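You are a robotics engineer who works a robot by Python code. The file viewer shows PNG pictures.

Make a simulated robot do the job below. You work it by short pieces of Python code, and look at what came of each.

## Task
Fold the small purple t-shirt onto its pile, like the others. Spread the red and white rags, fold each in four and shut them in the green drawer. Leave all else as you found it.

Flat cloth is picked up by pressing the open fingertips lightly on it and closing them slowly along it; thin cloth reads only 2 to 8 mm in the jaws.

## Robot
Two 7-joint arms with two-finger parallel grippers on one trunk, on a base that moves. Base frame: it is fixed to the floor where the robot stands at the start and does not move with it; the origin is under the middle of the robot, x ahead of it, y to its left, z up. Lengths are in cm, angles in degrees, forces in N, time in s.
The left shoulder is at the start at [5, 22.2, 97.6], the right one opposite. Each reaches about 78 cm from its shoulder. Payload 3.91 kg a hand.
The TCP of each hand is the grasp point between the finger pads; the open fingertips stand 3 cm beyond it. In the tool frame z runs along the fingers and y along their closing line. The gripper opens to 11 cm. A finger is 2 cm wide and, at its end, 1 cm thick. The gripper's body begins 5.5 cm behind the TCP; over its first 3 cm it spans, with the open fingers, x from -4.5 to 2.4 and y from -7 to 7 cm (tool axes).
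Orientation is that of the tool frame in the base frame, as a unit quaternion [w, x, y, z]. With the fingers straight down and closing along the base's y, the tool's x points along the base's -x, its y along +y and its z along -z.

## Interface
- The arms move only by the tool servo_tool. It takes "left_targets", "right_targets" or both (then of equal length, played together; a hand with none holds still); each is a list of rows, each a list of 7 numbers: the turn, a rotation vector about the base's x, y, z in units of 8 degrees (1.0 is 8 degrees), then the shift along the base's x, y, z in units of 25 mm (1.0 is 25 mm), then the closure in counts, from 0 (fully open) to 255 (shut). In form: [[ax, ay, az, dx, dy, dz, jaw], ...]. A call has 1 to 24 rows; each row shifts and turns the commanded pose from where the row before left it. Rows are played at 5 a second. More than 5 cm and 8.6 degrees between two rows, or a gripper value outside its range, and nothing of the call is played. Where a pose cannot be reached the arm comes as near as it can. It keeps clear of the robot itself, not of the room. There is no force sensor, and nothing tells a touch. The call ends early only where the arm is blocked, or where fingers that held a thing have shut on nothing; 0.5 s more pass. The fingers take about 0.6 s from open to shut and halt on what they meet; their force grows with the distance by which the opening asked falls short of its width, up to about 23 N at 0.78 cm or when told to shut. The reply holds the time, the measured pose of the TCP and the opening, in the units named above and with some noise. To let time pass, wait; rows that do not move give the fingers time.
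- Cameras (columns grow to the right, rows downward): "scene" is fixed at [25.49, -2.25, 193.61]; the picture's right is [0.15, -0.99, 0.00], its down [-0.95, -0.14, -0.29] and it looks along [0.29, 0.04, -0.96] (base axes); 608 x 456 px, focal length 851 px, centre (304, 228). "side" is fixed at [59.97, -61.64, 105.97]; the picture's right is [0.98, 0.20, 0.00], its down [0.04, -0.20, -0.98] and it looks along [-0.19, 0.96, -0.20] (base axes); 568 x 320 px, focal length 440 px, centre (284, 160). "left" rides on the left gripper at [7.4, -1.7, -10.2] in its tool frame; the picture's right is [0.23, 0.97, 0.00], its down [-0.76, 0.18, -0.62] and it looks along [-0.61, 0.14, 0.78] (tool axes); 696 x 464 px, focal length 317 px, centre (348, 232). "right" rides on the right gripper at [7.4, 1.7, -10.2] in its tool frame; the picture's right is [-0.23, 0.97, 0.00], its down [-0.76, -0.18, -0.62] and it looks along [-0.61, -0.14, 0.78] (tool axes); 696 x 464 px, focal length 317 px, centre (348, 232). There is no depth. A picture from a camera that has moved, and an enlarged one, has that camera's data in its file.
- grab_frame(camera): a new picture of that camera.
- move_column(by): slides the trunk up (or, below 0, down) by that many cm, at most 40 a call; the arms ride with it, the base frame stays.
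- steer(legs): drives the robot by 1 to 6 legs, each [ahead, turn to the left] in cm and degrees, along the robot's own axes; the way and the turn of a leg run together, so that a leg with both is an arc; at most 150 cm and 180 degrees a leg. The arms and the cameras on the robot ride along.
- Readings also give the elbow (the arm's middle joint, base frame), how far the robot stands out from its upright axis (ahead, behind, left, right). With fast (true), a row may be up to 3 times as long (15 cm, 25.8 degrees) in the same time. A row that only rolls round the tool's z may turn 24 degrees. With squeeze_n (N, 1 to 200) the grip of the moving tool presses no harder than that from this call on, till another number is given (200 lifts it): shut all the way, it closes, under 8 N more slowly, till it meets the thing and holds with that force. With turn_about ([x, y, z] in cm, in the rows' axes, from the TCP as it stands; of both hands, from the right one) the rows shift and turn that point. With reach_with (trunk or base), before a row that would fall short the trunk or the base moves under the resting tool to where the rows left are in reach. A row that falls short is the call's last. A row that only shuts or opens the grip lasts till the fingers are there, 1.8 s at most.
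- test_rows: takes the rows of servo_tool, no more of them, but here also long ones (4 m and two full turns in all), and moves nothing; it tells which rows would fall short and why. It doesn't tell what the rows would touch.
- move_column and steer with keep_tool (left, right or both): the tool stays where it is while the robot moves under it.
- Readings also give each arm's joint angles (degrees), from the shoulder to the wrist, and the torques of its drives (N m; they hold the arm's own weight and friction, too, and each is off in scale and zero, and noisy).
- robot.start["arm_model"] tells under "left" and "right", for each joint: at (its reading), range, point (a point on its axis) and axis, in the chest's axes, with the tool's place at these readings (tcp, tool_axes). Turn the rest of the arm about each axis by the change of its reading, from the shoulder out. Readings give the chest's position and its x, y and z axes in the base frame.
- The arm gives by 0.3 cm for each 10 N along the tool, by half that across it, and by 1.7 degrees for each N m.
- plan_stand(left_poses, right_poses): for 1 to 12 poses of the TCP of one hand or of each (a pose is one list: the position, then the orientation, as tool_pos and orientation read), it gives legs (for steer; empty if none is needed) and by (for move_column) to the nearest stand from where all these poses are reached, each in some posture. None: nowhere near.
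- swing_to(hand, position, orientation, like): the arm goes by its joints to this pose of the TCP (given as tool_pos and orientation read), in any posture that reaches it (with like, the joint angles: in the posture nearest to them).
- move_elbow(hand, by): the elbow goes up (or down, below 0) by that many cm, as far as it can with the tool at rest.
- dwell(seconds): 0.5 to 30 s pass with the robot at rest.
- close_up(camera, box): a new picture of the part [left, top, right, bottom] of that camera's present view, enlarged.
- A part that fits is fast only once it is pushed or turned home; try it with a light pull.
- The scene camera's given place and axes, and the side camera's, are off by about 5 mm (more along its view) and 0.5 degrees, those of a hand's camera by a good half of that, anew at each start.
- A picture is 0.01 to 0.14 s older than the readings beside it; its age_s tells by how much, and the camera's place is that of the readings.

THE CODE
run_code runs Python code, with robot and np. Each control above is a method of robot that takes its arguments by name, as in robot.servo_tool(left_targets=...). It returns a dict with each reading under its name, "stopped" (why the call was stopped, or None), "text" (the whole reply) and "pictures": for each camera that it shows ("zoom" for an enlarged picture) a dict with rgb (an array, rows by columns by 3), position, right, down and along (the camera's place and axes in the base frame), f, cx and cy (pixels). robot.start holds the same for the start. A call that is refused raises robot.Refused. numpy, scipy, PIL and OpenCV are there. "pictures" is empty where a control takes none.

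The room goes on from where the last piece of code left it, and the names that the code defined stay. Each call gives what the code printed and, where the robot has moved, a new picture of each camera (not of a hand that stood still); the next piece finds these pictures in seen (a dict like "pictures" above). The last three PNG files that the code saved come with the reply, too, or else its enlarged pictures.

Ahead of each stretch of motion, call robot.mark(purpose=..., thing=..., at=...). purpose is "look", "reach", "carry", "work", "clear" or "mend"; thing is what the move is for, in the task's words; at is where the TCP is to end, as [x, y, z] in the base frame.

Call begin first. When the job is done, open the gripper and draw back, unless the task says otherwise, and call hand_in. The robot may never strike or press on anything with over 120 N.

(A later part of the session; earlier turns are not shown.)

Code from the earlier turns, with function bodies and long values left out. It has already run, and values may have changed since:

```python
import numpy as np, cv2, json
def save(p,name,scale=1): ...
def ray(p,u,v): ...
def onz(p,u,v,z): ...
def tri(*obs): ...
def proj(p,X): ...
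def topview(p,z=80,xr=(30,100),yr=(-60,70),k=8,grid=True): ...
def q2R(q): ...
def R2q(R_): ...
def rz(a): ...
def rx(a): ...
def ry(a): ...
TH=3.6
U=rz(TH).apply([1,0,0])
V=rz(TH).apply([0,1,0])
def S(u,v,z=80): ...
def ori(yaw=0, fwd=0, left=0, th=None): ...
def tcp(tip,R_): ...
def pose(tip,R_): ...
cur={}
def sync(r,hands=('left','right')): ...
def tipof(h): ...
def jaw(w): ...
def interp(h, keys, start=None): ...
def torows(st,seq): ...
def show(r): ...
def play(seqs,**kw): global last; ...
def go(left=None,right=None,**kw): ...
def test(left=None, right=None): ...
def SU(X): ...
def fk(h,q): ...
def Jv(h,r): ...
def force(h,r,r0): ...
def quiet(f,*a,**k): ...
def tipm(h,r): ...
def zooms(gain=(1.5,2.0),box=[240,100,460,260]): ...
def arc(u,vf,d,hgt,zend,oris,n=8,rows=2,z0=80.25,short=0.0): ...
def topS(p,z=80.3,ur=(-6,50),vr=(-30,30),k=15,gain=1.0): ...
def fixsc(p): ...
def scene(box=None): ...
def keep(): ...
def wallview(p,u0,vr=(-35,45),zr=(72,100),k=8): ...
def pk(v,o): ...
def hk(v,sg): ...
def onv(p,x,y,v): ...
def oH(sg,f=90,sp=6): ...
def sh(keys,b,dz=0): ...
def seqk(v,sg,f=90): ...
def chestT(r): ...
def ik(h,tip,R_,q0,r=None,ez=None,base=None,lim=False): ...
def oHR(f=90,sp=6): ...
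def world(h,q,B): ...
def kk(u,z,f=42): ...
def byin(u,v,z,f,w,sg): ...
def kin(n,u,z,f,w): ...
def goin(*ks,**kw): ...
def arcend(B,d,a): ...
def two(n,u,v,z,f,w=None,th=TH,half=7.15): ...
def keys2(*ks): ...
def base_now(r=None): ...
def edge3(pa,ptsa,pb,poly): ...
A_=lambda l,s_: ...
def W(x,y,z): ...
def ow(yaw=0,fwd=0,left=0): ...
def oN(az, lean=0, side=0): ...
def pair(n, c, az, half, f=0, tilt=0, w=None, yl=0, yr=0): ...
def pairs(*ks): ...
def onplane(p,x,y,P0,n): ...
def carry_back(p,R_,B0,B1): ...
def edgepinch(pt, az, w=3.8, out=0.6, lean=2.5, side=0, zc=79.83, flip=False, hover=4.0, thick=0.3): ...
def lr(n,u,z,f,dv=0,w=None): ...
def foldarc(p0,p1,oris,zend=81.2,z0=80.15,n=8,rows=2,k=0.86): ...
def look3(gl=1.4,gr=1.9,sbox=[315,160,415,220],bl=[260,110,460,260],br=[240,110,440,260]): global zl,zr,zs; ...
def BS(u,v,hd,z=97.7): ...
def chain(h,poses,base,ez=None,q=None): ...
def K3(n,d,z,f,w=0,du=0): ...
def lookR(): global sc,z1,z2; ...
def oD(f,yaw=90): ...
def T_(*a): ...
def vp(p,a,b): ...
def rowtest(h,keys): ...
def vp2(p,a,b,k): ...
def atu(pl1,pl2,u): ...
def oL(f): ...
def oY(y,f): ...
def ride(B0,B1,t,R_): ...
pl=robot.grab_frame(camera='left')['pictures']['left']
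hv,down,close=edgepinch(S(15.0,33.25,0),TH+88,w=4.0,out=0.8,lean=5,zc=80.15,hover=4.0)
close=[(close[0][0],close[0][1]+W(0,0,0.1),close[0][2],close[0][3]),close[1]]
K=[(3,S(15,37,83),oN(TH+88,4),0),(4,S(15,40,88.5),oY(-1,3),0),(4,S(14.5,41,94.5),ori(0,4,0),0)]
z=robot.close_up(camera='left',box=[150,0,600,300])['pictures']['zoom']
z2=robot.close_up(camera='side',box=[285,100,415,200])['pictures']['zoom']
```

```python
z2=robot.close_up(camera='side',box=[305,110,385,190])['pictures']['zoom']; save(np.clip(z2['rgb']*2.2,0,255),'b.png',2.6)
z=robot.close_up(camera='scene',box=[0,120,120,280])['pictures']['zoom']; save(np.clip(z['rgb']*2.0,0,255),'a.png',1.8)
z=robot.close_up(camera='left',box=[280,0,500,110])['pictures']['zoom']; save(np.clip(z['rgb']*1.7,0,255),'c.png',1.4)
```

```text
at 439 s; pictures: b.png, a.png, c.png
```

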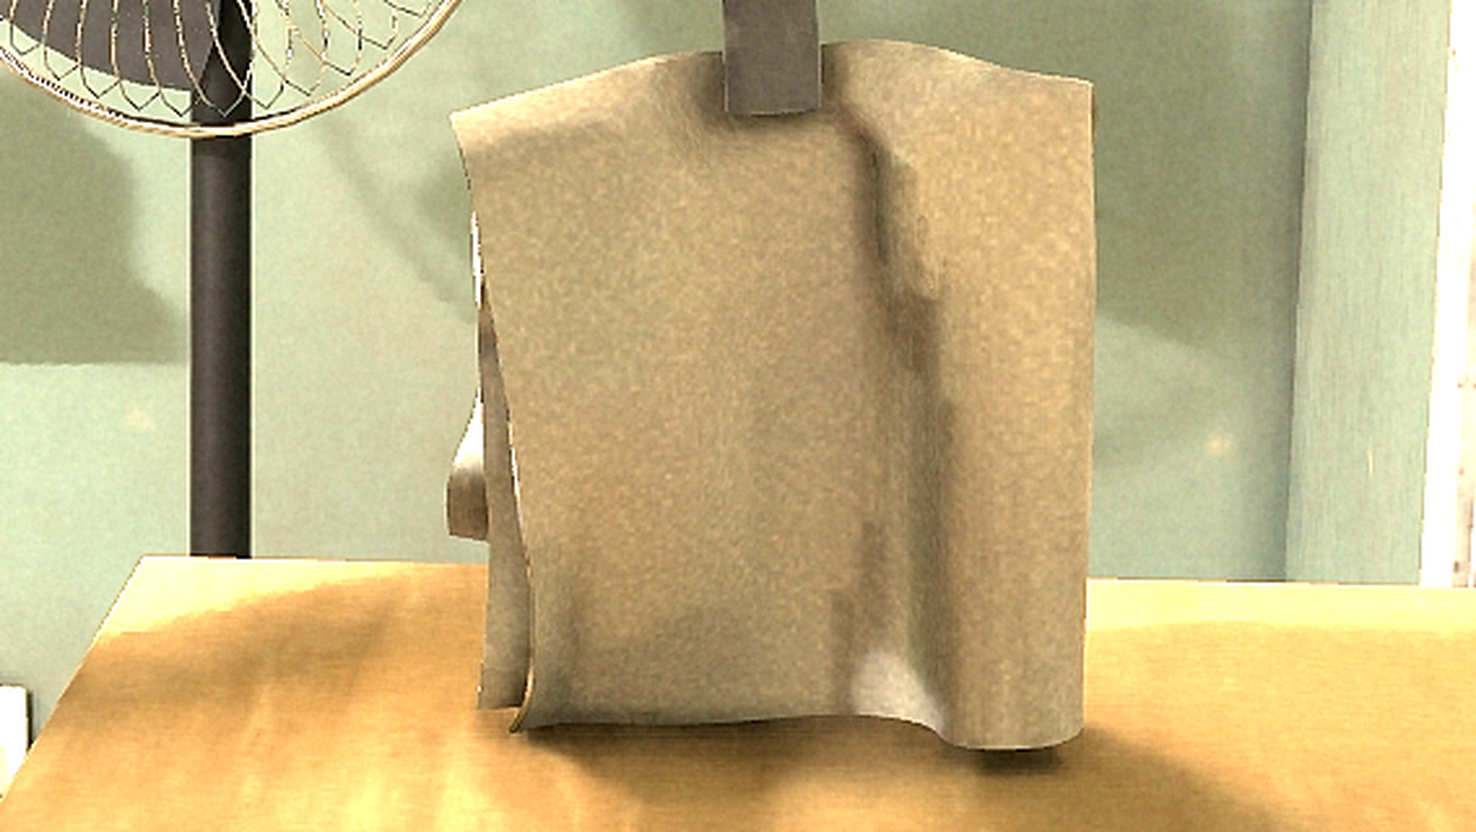

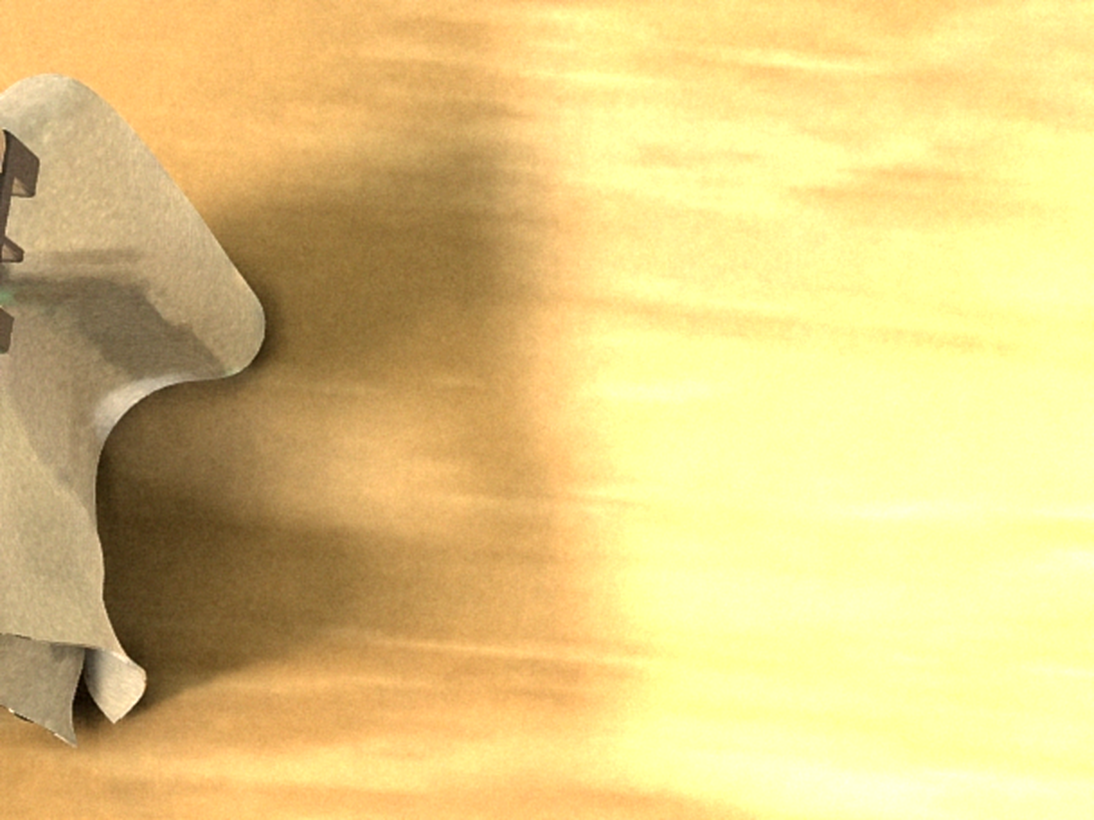

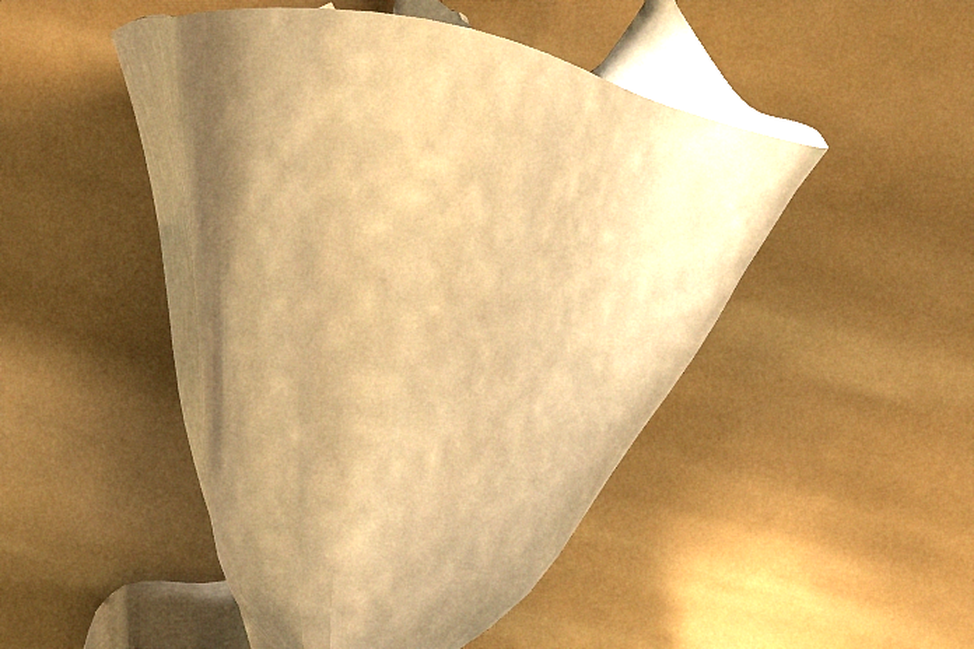

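```python
B0=base_now(); B=arcend(B0,4,-72)
pre=(S(5,32,95.3),ori(38,4,0))
K=[(8,)+pre+(0,)]
print(rowtest('left',K))
q=chain('left',[('pre',*pre)],B0)
t1,R1=ride(B0,B,*pre); print('  after',np.round(SU(t1),1))
q=None
for f in (0.25,0.5,0.75,1.0):
    q=chain('right',[(str(f),tipof('right'),cur['right']['R'])],arcend(B0,4*f,-72*f),ez=97,q=q)
```

```text
every row is in reach
   left pre [ 135.   66.  -93.  128.  124. -107.  124.] 0.0 [  1.  59. 108.]
  after [ -4.4 -13.6  95.3]
   right 0.25 [  85.   70.  -77.  115. -109.   88.    4.] 0.0 [-46. -31.  97.]
   right 0.5 [  88.   42.  -80.  100. -110.   87.   -0.] 0.0 [-46. -29.  97.]
   right 0.75 [  88.   15.  -81.   82. -111.   84.  -10.] 0.0 [-46. -24.  97.]
   right 1.0 [  88.  -11.  -79.   61. -112.   80.  -23.] 0.0 [-43. -18.  97.]
at 439 s; pictures: scene, side
```

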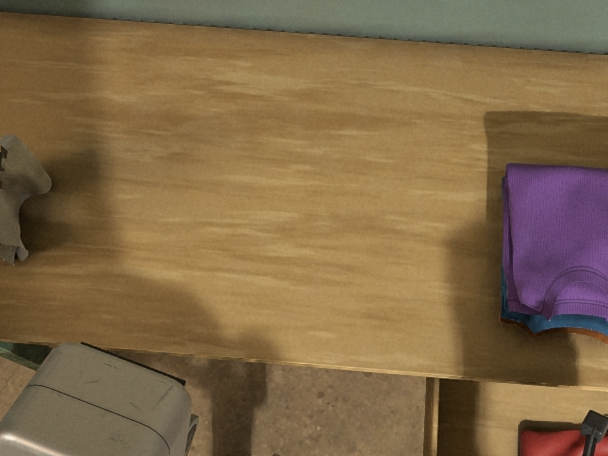

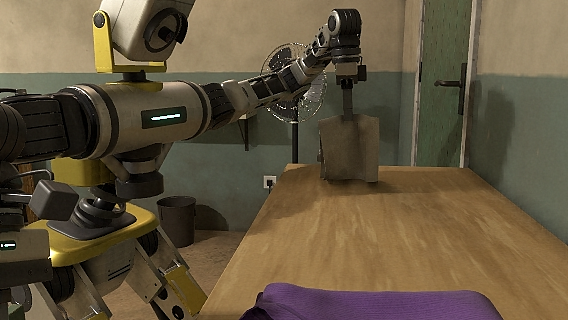

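```python
preR=(S(-23,-41,83),ori(135,20,-14))
KR=[(8,)+preR+(2.5,)]
print(rowtest('right',KR))
q=chain('right',[('preR',*preR)],B0,ez=97)
for f in (0.25,0.5,0.75,1.0):
    q=chain('right',[(str(f),*preR)],arcend(B0,4*f,-72*f),ez=97,q=q)
```

```text
every row is in reach
   right preR [ 94. 124. -81. 120. -90.  78.  20.] 0.0 [-56. -23.  97.]
   right 0.25 [ 122.   94. -109.  115.  -94.   79.   26.] 0.01 [-57. -26.  97.]
   right 0.5 [ 85.  63. -74. 103. -96.  79.  26.] 0.0 [-57. -26.  97.]
   right 0.75 [ 87.  35. -76.  86. -97.  79.  20.] 0.0 [-56. -23.  97.]
   right 1.0 [ 88.   6. -75.  65. -98.  78.   8.] 0.0 [-52. -19.  97.]
at 439 s; pictures: scene, side
```

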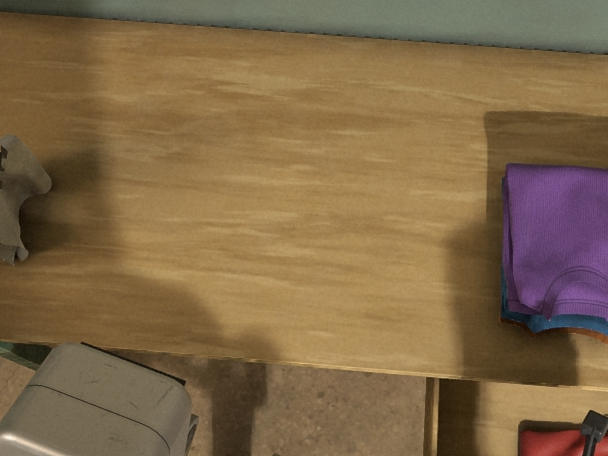

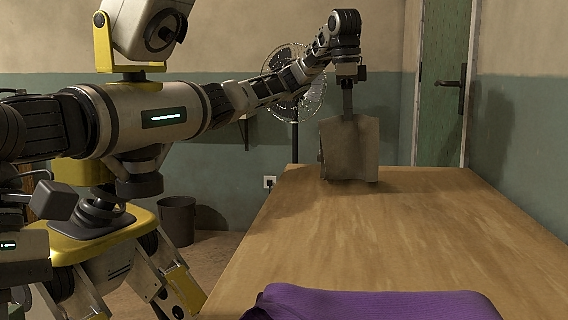

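```python
r=go(left=K,right=KR)
```

```text
t 441.5 stopped None chest z 97.71
  left tip [45.86 33.01 95.3 ] err [-0.12 -0.05 -0.  ] 0.2 w 0.29 q [133.0, 65.4, -91.3, 127.9, 124.3, -107.6, 125.0] tau [5.48, -3.45, 4.11, -3.13, -0.2, 0.18, -0.2] elb [40.3, 59.7, 107.4]
  right tip [ 22.26 -41.56  83.05] err [-0.38  0.02  0.03] 0.6 w 2.52 q [106.6, 124.1, -86.9, 120.9, -93.7, 84.6, 19.0] tau [0.19, -3.23, 4.25, -0.64, 0.07, -0.37, -0.01] elb [-10.7, -25.9, 93.5]
at 442 s; pictures: scene, right, left, side
```

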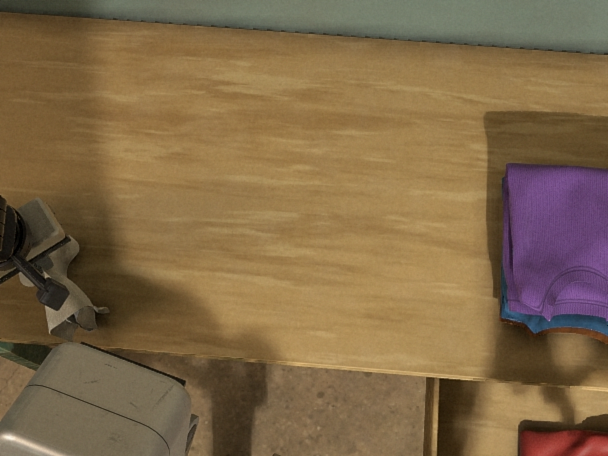

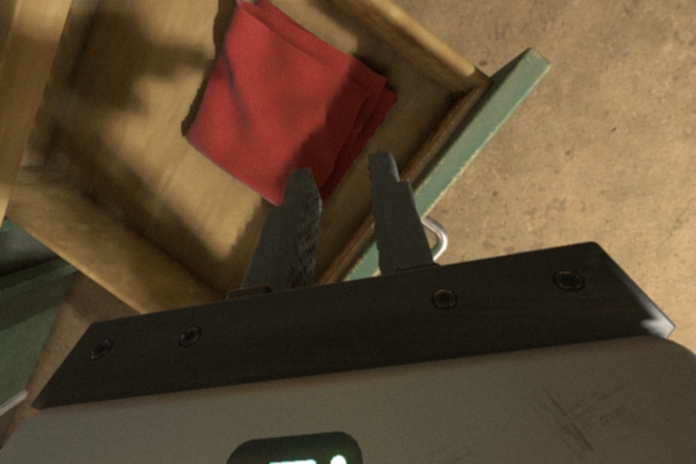

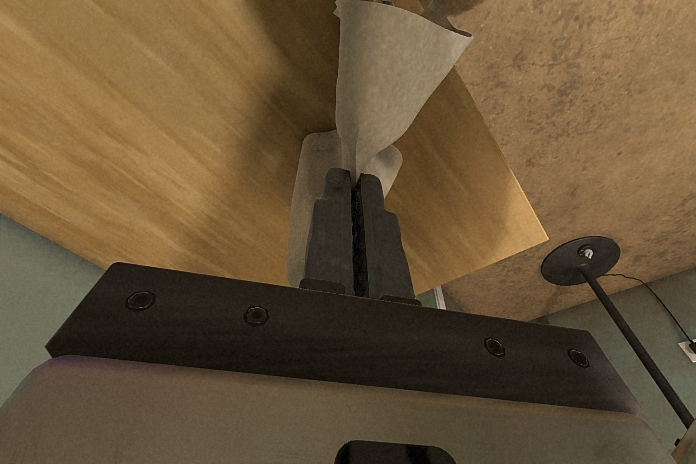

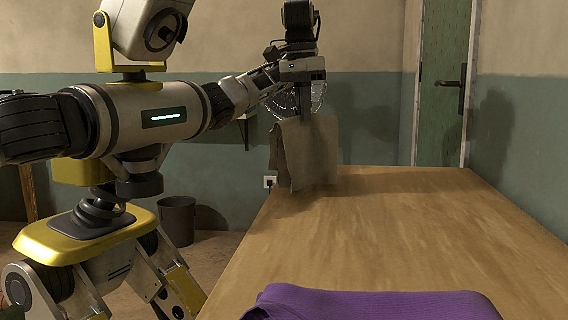

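```python
p=seen['right']
print(np.round(SU(p['position']),1))
for px in [(40,300),(10,400),(10,240),(70,280)]:
    d=ray(p,*px); d=d[1] if isinstance(d,tuple) else d
    print(px,np.round([d@U,d@V,d[2]],2), np.round(SU(onz(p,px[0],px[1],0)),0))
sc=seen['scene']
for z_ in (0,30,70): print(z_,np.round(SU(onz(sc,25,355,z_)),0))
z=robot.close_up(camera='right',box=[0,150,240,430])['pictures']['zoom']; save(np.clip(z['rgb']*2.2,0,255),'a.png',1.4)
z=robot.close_up(camera='scene',box=[0,310,120,400])['pictures']['zoom']; save(np.clip(z['rgb']*2.2,0,255),'b.png',1.4)
save(np.clip(robot.start['pictures']['scene']['rgb']*1.4,0,255),'c.png',1.5)
```

```text
[-24.3 -43.7  98. ]
(40, 300) [ 0.43  0.73 -0.53] [57. 92.  0.]
(10, 400) [ 0.32  0.85 -0.41] [ 52. 157.  -0.]
(10, 240) [ 0.55  0.64 -0.53] [77. 75.  0.]
(70, 280) [ 0.43  0.69 -0.58] [49. 74.  0.]
0 [ 5. 64.  0.]
30 [ 2. 53. 30.]
70 [-3. 40. 70.]
at 443 s; pictures: a.png, b.png, c.png
```

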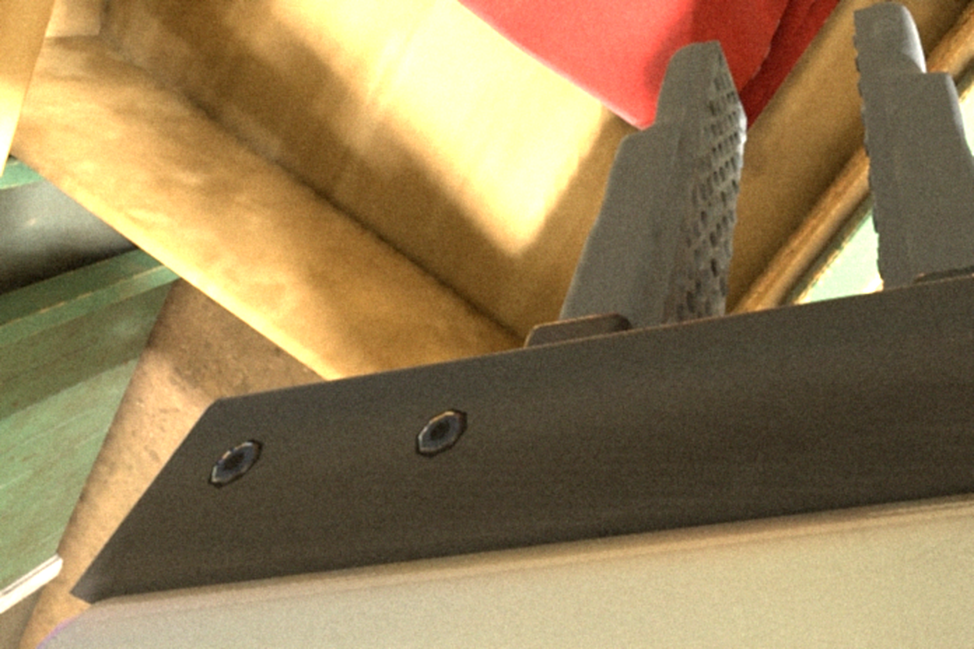

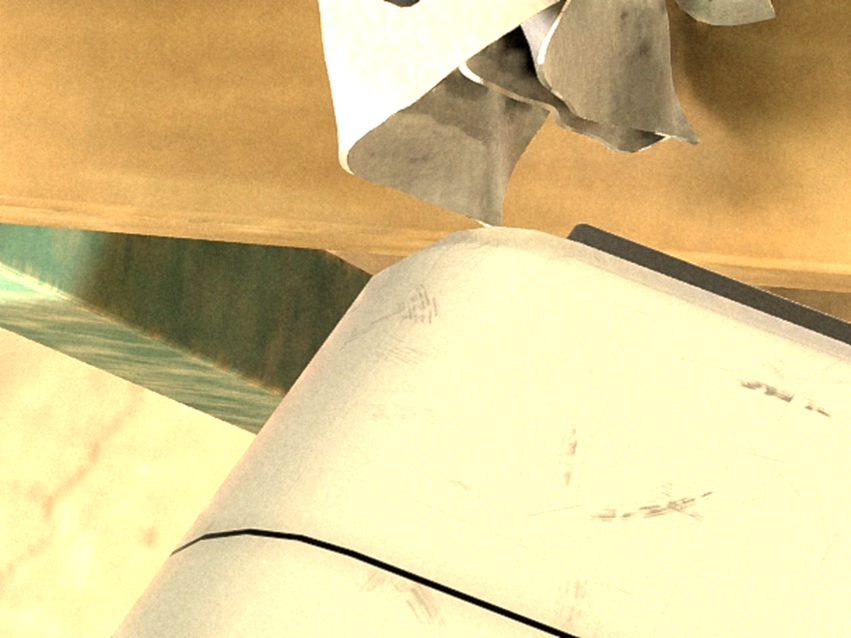

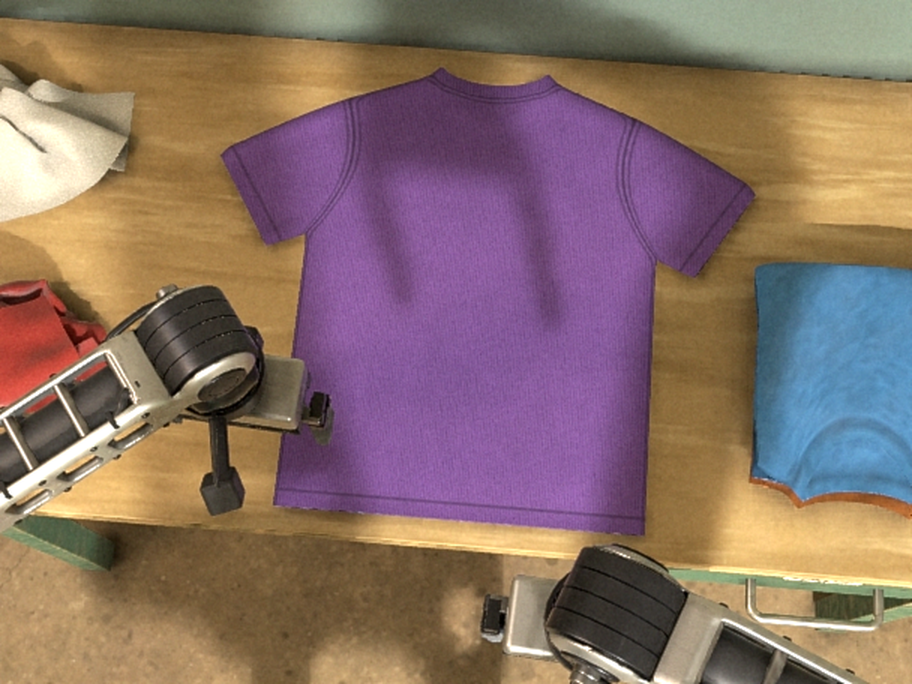

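```python
s0=robot.start['pictures']['scene']
for px in [(110/1.5,571/1.5),(116/1.5,545/1.5),(815/1.5,615/1.5),(813/1.5,592/1.5)]:
    print(px,np.round(SU(onz(s0,px[0],px[1],0)),1))
print(robot.start['text'][:3000] if 'text' in robot.start else robot.start.keys())
```

```text
(73.33333333333333, 380.6666666666667) [ 0.6 51.8  0. ]
(77.33333333333333, 363.3333333333333) [ 4.5 51.5  0. ]
(543.3333333333334, 410.0) [  2.8 -53.9   0. ]
(542.0, 394.6666666666667) [  6.2 -53.6   0. ]
clock: 0.0
left_tool_pos: [46.52, 18.09, 95.99]
left_orientation: [0.0, 0.001, 1.0, 0.001]
left_grip_width: 10.99
left_joint angles: [121.6, 36.6, -103.0, 87.1, 114.6, -97.8, 49.1]
left_joint torques: [12.35, -0.49, 5.3, -1.81, -0.15, 0.13, -0.21]
left_elbow: [26.6, 38.4, 110.3]
right_tool_pos: [32.72, -9.64, 103.75]
right_orientation: [0.0, 0.0, 1.0, 0.0]
right_grip_width: 10.99
right_joint angles: [139.1, 31.5, -98.5, 103.2, -45.4, 98.0, -108.3]
right_joint torques: [7.14, -0.58, 3.23, -4.19, 0.08, -0.07, 0.0]
right_elbow: [22.5, -36.1, 117.3]
trunk travel left (down, up): [-21.8, 26.5]
robot x, y, heading: [-0.08, -0.15, -0.1]
stands out: [51.0, 29.0, 45.0, 42.0]
chest position: [0.0, -0.0, 97.57]
chest axes: [[1.0, 0.0, 0.0], [0.0, 1.0, 0.0], [0.0, 0.0, 1.0]]
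at 443 s; pictures: none, as the robot has not moved
```

```python
r=robot.move_elbow(hand='right',by=3.8); last=r
print(r['right_joint angles'],r['right_elbow'])
r=robot.steer(legs=[[4,-72]],keep_tool='right'); last=r; print(r['text'])
sync(r,['left']); print(base_now()); show(r)
print(np.round(SU(tipm('left')),1) if True else '')
```

```text
[95.7, 124.6, -82.3, 121.0, -90.7, 78.0, 19.3] [-11.4, -25.5, 96.7]
clock: 454.6
left_tool_pos: [39.26, -12.77, 98.22]
left_orientation: [0.023, 0.266, 0.963, -0.027]
left_grip_width: 0.29
left_joint angles: [132.4, 65.2, -90.5, 127.7, 124.3, -108.0, 124.9]
left_joint torques: [6.75, -3.31, 4.38, -2.72, -0.22, 0.06, -0.21]
left_elbow: [63.0, 0.4, 107.2]
right_tool_pos: [21.18, -40.83, 85.76]
right_orientation: [0.04, 0.921, -0.327, 0.208]
right_grip_width: 2.52
right_joint angles: [92.5, 8.0, -82.7, 66.1, -90.9, 73.5, 8.9]
right_joint torques: [11.41, 0.05, 4.17, -0.43, -0.02, -0.48, -0.01]
right_elbow: [-9.3, -20.8, 99.1]
trunk travel left (down, up): [-21.7, 26.5]
robot x, y, heading: [13.95, 14.32, -88.2]
stands out: [61.0, 29.0, 54.0, 31.0]
chest position: [14.14, 14.61, 97.54]
chest axes: [[0.0281, -0.9996, 0.0], [0.9996, 0.0281, -0.0001], [0.0001, 0.0, 1.0]]
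(14.14, 14.61, -88.38976840165182, 97.54)
t 454.6 stopped None chest z 97.54
  left tip [ 39.35 -12.96  95.23] err [0. 0. 0.] 0.0 w 0.29 q [132.4, 65.2, -90.5, 127.7, 124.3, -108.0, 124.9] tau [6.75, -3.31, 4.38, -2.72, -0.22, 0.06, -0.21] elb [63.0, 0.4, 107.2]
  right tip [ 22.25 -41.46  83.03] err [-0.37  0.12  0.02] 0.3 w 2.52 q [92.5, 8.0, -82.7, 66.1, -90.9, 73.5, 8.9] tau [11.41, 0.05, 4.17, -0.43, -0.02, -0.48, -0.01] elb [-9.3, -20.8, 99.1]
Traceback (most recent call last):
  File "code190", line 6, in <module>
    print(np.round(SU(tipm('left')),1) if True else '')
                      ~~~~^^^^^^^^
TypeError: tipm() missing 1 required positional argument: 'r'
at 455 s; pictures: scene, left, side
```

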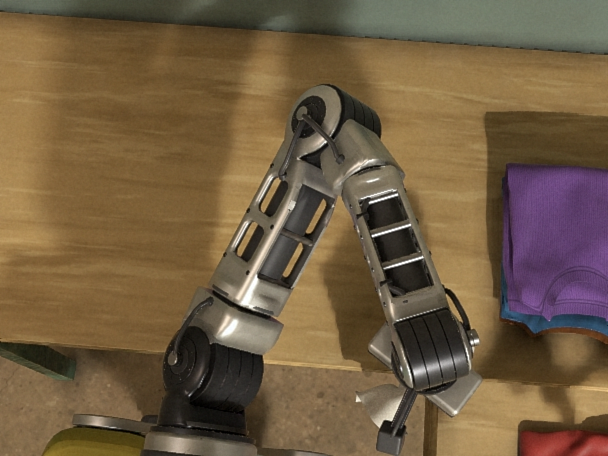

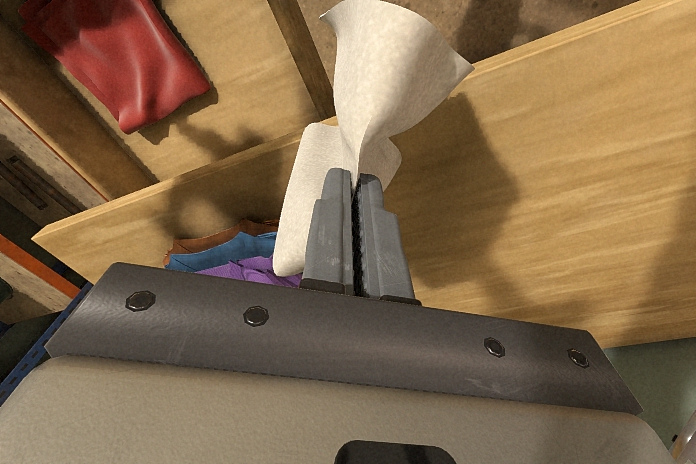

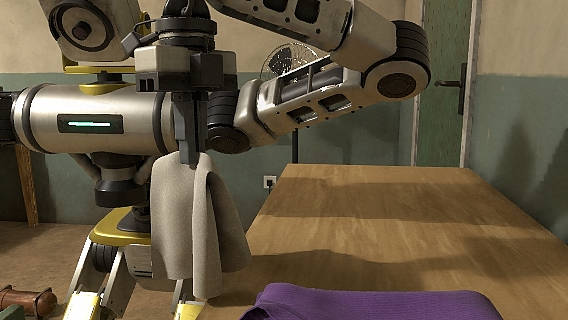

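```python
KL=[(4,S(-12.5,-12.5,94),ori(-20,0,8),0),(6,S(-15,-12.6,84.5),oY(-4,22),0)]
KR=[(10,S(-38,-38,85),ori(95,42,0),2.5)]
print(rowtest('left',KL),rowtest('right',KR))
chain('left',[(str(i),k[1],k[2]) for i,k in enumerate(KL)],base_now())
chain('right',[(str(i),k[1],k[2]) for i,k in enumerate(KR)],base_now())
```

```text
every row is in reach every row is in reach
   left 0 [130.  49. -95. 122. 133. -99. 147.] 0.0 [ 15.  -7. 111.]
   left 1 [ 118.   43. -106.  120.  130.  -89.  159.] 0.0 [ 12. -12. 108.]
   right 0 [ 84.  35. -72.  73. -65.  78.  29.] 0.0 [-67. -14.  95.]
at 456 s; pictures: scene, side
```

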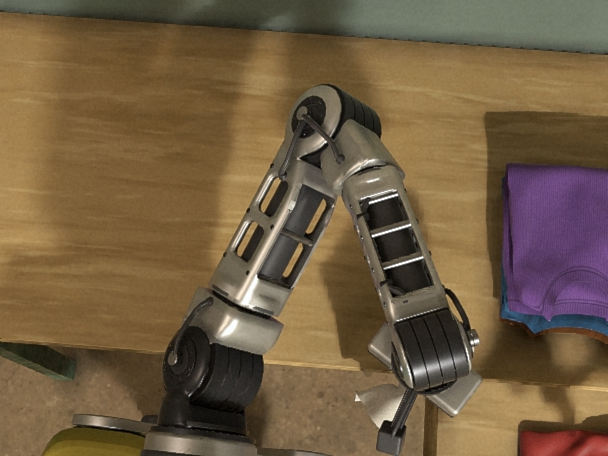

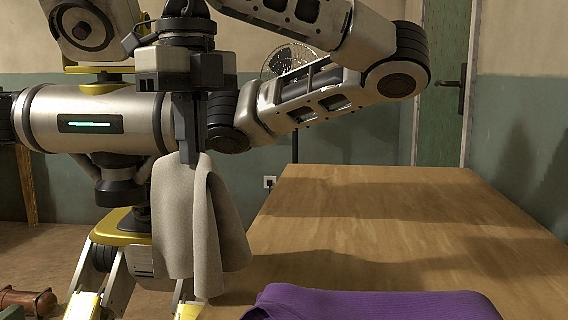

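```python
r=go(left=KL,right=KR)
pr=robot.grab_frame(camera='right')['pictures']['right']; save(np.clip(pr['rgb']*1.9,0,255),'a.png',1.6)
pl=robot.grab_frame(camera='left')['pictures']['left']; save(np.clip(pl['rgb']*1.5,0,255),'b.png',1.4)
```

```text
t 458.7 stopped None chest z 97.48
  left tip [ 28.78 -12.71  84.43] err [-0.04 -0.   -0.07] 0.3 w 0.29 q [117.3, 42.8, -106.0, 119.8, 130.1, -89.2, 159.8] tau [10.07, -0.03, 5.4, -1.23, 0.14, -0.03, -0.17] elb [55.9, -10.0, 107.6]
  right tip [  7.09 -39.39  85.  ] err [-0.37  0.13  0.01] 0.3 w 2.52 q [82.8, 35.5, -69.8, 73.3, -66.2, 79.2, 29.7] tau [11.36, -0.18, 4.33, 0.2, 0.73, -0.33, -0.07] elb [-23.0, -16.7, 95.0]
at 460 s; pictures: scene, right, left, side, a.png, b.png
```

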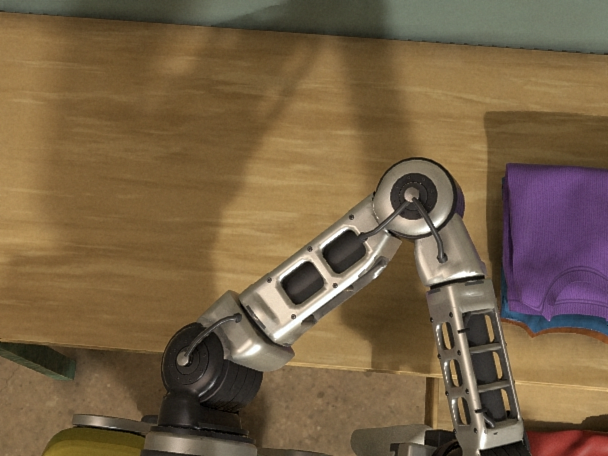

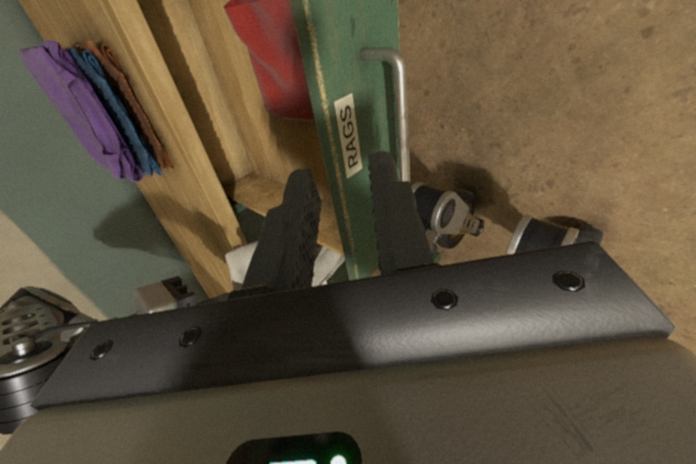

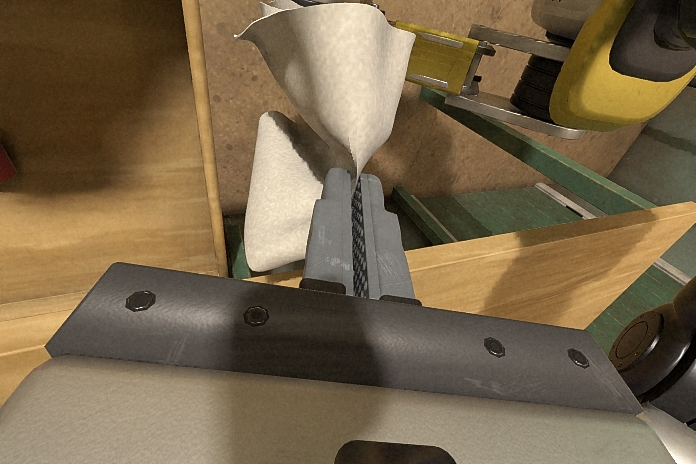

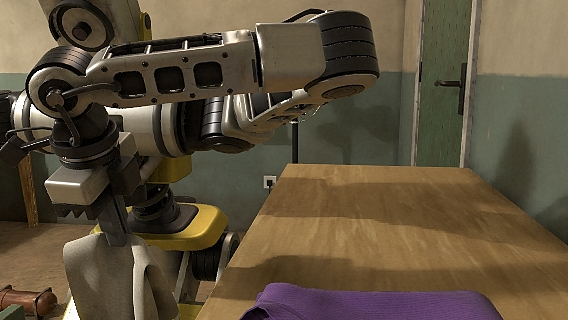

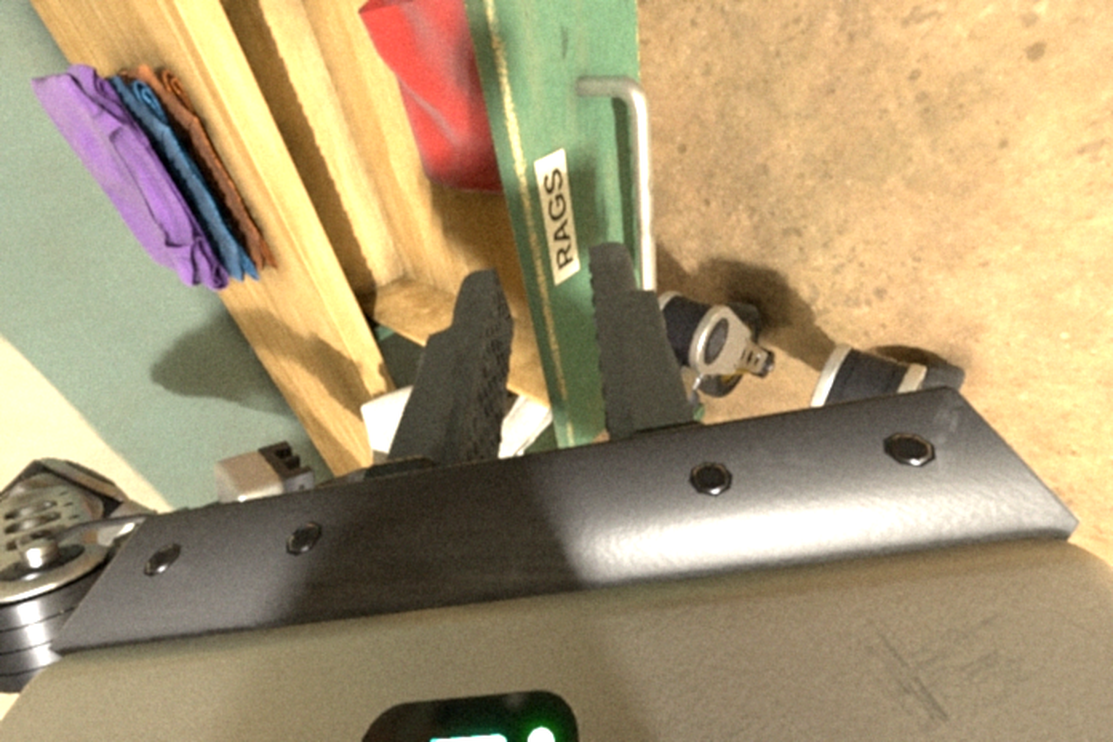

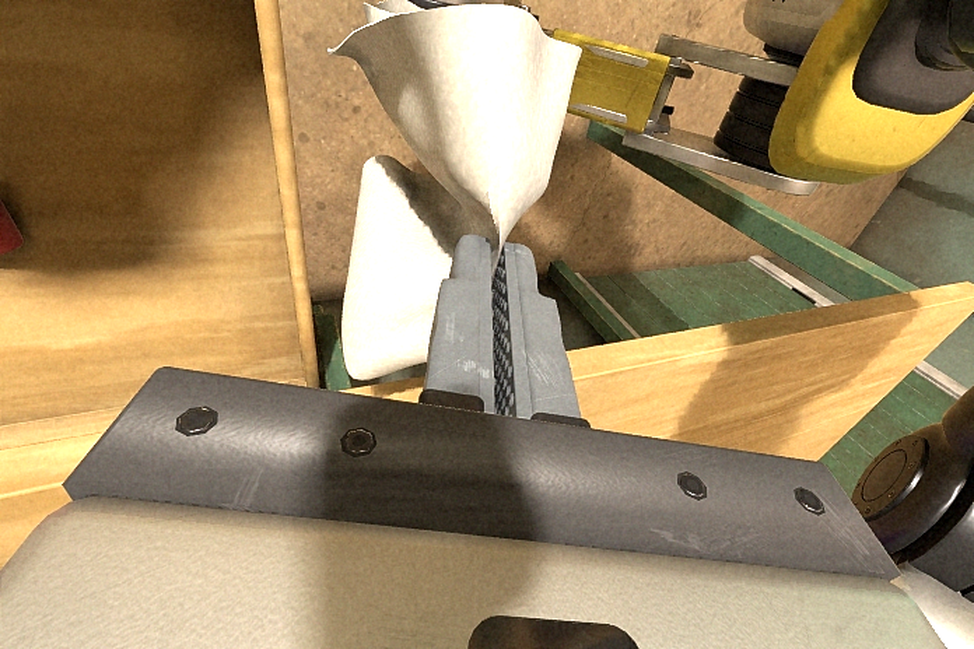

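```python
for px in [(182,5),(198,5),(200,140),(213,140),(215,265),(226,265)]:
    print(px,np.round(SU(onz(pl,px[0],px[1],74.4)),2))
KL=[(4,S(-15,-19,81.3),oY(-2,25),0),(4,S(-15,-24.5,78),oY(0,28),0)]
print(rowtest('left',KL))
r=go(left=KL)
pr=robot.grab_frame(camera='right')['pictures']['right']; save(np.clip(pr['rgb']*1.6,0,255),'a.png',1.6)
pl=robot.grab_frame(camera='left')['pictures']['left']; save(np.clip(pl['rgb']*1.4,0,255),'b.png',1.4)
```

```text
(182, 5) [-20.14 -18.85  74.4 ]
(198, 5) [-20.24 -18.08  74.4 ]
(200, 140) [-12.74 -18.85  74.4 ]
(213, 140) [-12.74 -18.05  74.4 ]
(215, 265) [ -1.07 -18.98  74.4 ]
(226, 265) [ -0.87 -18.08  74.4 ]
every row is in reach
t 461.9 stopped None chest z 97.63
  left tip [ 29.55 -24.59  77.98] err [-0.01  0.01 -0.02] 0.2 w 0.29 q [103.8, 30.6, -110.8, 86.2, 125.5, -94.2, 142.3] tau [13.58, 0.19, 5.53, -0.97, 0.1, -0.1, -0.05] elb [50.8, -15.3, 103.3]
  right tip [  7.08 -39.41  84.99] err [-0.38  0.12  0.  ] 0.4 w 2.52 q [82.7, 35.5, -69.8, 73.4, -66.2, 79.1, 29.7] tau [11.36, -0.01, 4.33, 0.36, 0.79, -0.39, -0.02] elb [-23.0, -16.6, 95.1]
at 462 s; pictures: scene, left, side, a.png, b.png
```

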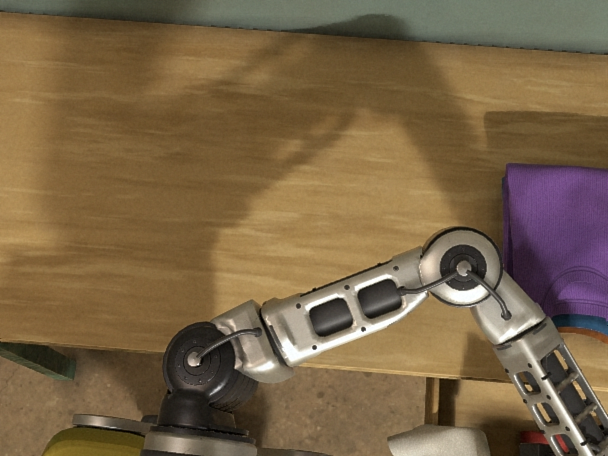

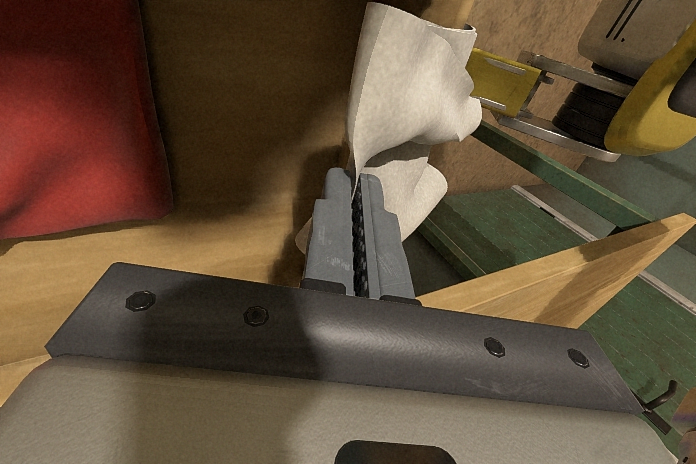

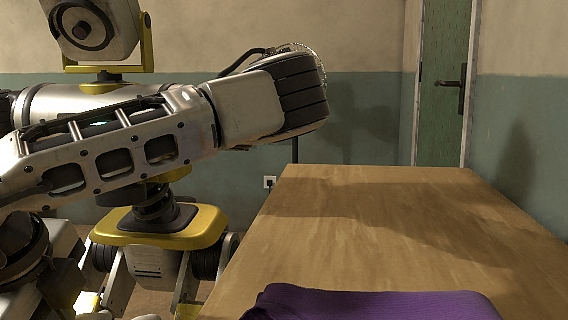

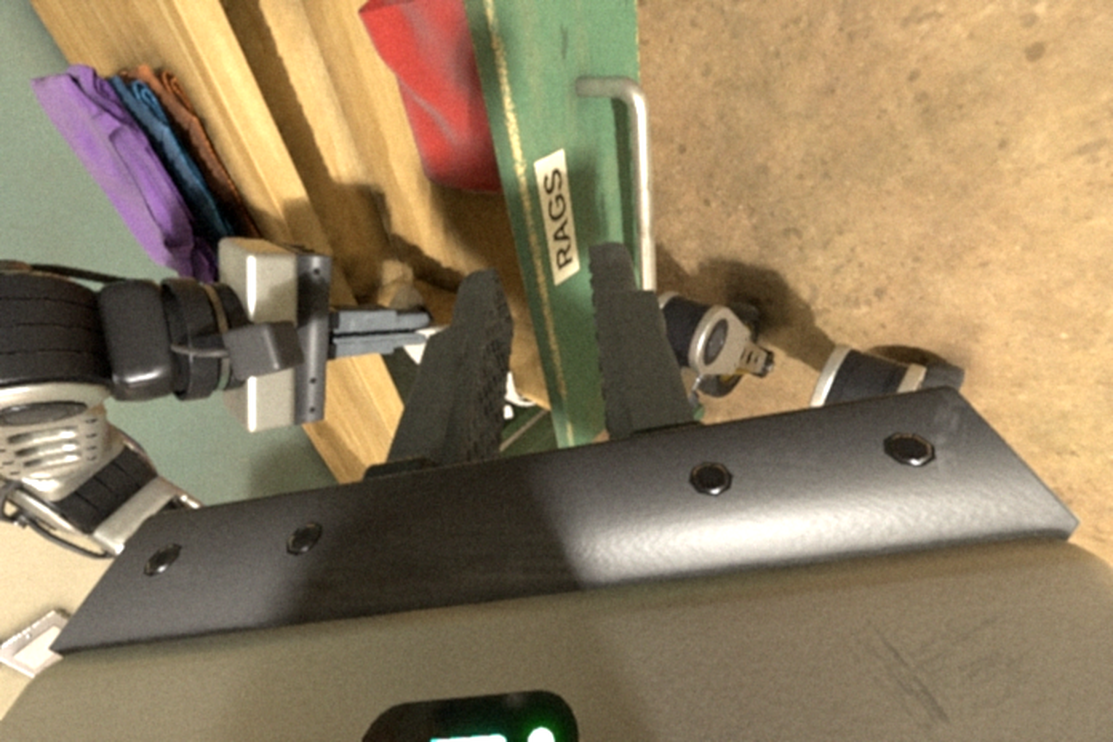

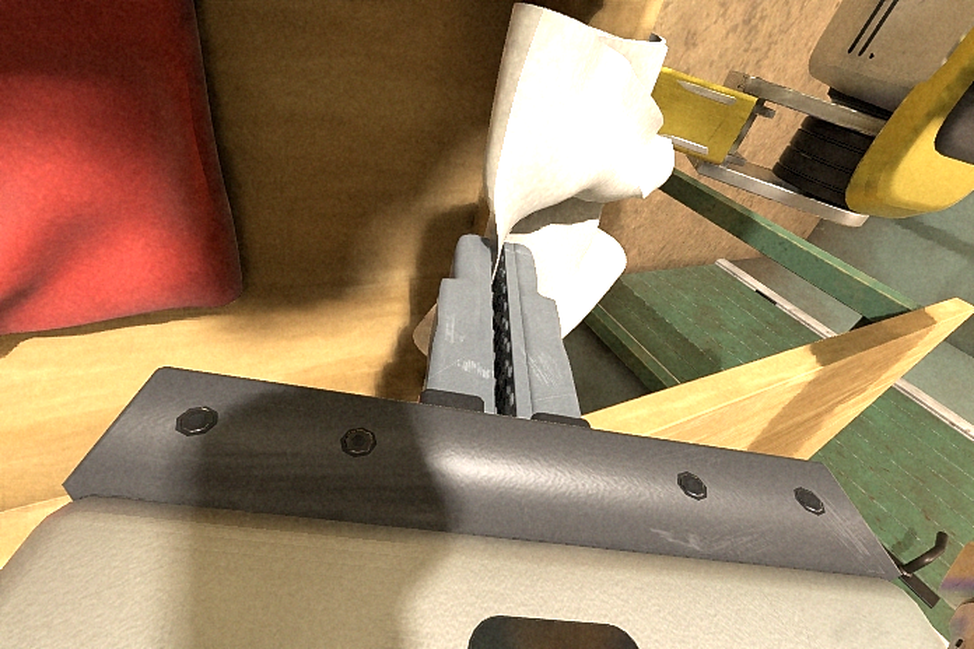

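```python
z=robot.close_up(camera='right',box=[190,130,370,290])['pictures']['zoom']; save(np.clip(z['rgb']*1.6,0,255),'a.png',1.5)
z=robot.close_up(camera='left',box=[250,0,510,300])['pictures']['zoom']; save(np.clip(z['rgb']*1.2,0,255),'b.png',1.7)
z=robot.close_up(camera='scene',box=[370,380,530,456])['pictures']['zoom']; save(np.clip(z['rgb']*1.6,0,255),'c.png',1.8)
```

```text
at 462 s; pictures: a.png, b.png, c.png
```

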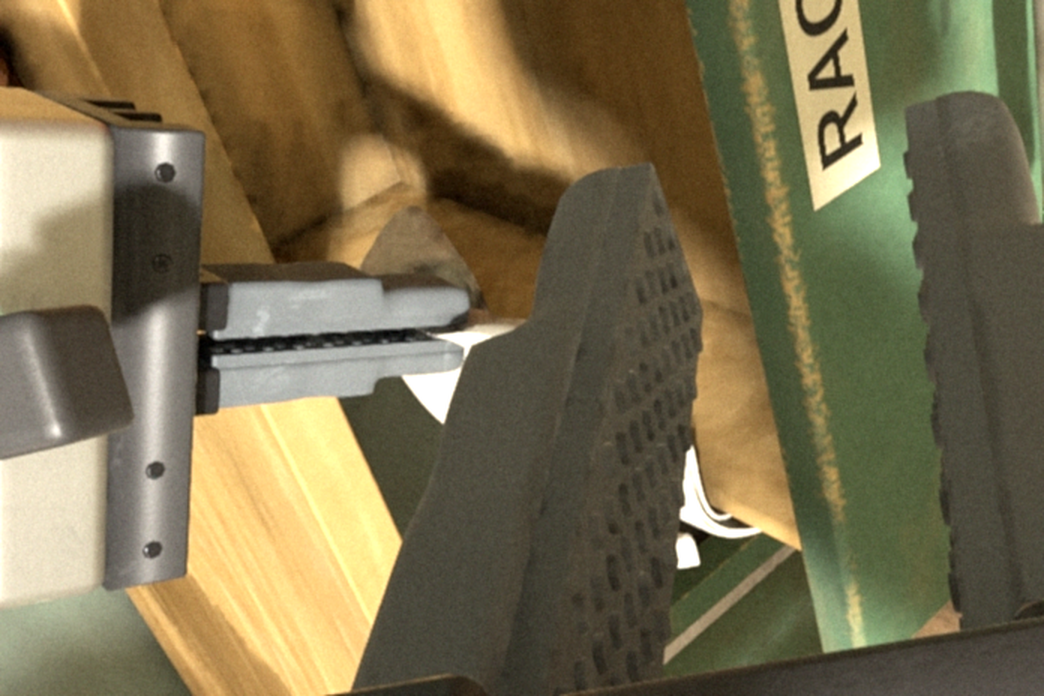

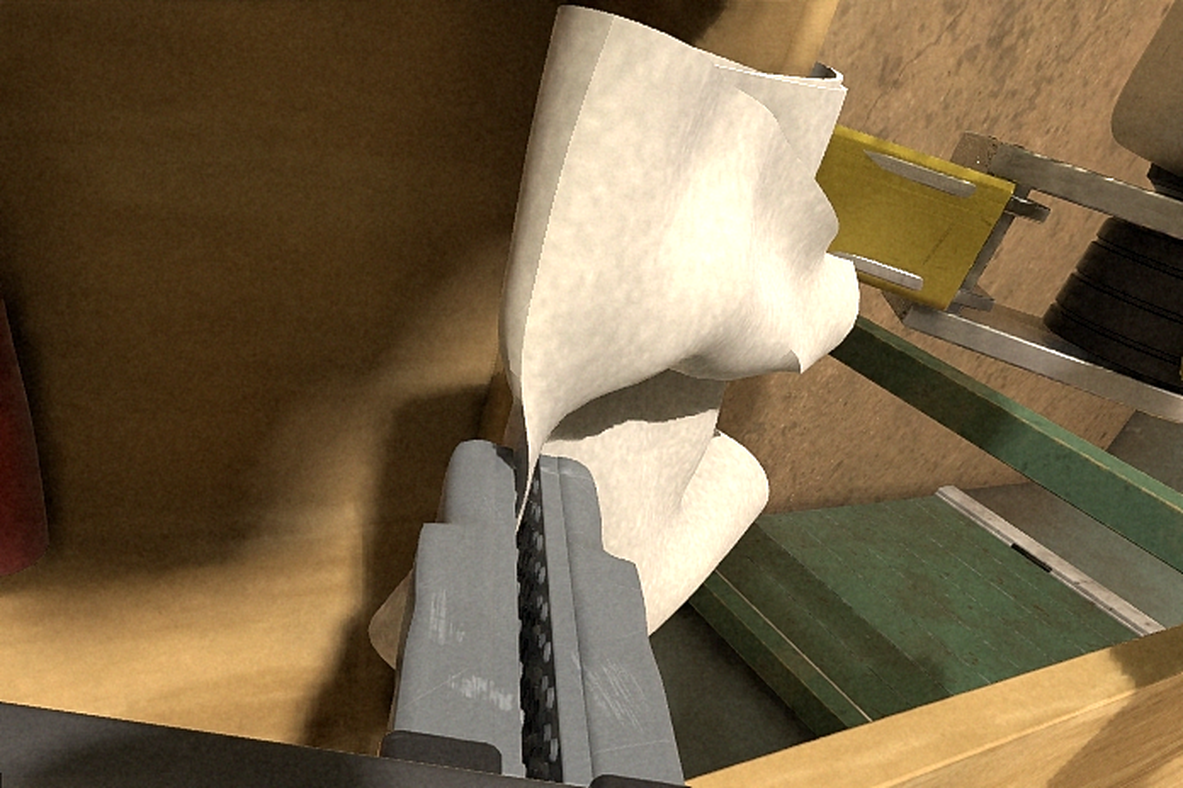

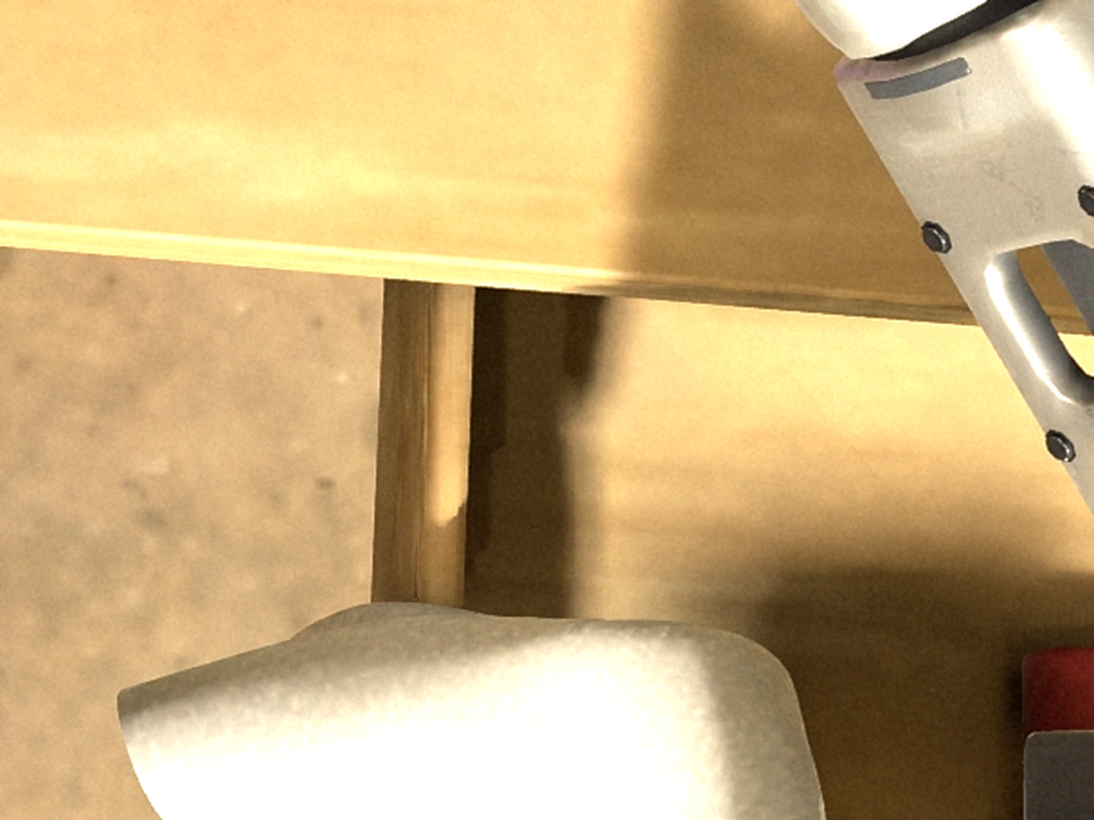

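```python
KL=[(4,S(-15,-30.8,74.2),oY(0,29),0),(3,S(-15,-32.8,71.3),oY(0,29),0)]
print(rowtest('left',KL))
chain('left',[(str(i),k[1],k[2]) for i,k in enumerate(KL)],base_now())
r=go(left=KL)
pl=robot.grab_frame(camera='left')['pictures']['left']
z=robot.close_up(camera='left',box=[250,0,610,300])['pictures']['zoom']; save(np.clip(z['rgb']*1.4,0,255),'b.png',1.5)
z=robot.close_up(camera='scene',box=[400,380,560,456])['pictures']['zoom']; save(np.clip(z['rgb']*1.4,0,255),'c.png',1.6)
```

```text
every row is in reach
   left 0 [  96.   20. -112.   62.  124.  -98.  130.] 0.0 [  2. -19. 100.]
   left 1 [  92.   16. -113.   51.  122.  -98.  124.] 0.0 [ -0. -20.  98.]
t 464.2 stopped None chest z 97.63
  left tip [ 30.11 -32.94  71.29] err [ 0.02 -0.06 -0.01] 0.1 w 0.29 q [91.3, 15.8, -111.2, 50.9, 120.8, -99.0, 124.1] tau [15.12, 0.0, 4.51, -1.53, 0.15, -0.27, -0.2] elb [43.6, -18.7, 97.6]
  right tip [  7.08 -39.39  85.01] err [-0.38  0.14  0.02] 0.4 w 2.52 q [82.7, 35.5, -69.8, 73.4, -66.2, 79.1, 29.6] tau [11.04, 0.23, 4.43, 0.54, 0.76, -0.42, -0.03] elb [-23.0, -16.6, 95.1]
at 464 s; pictures: scene, left, side, b.png, c.png
```

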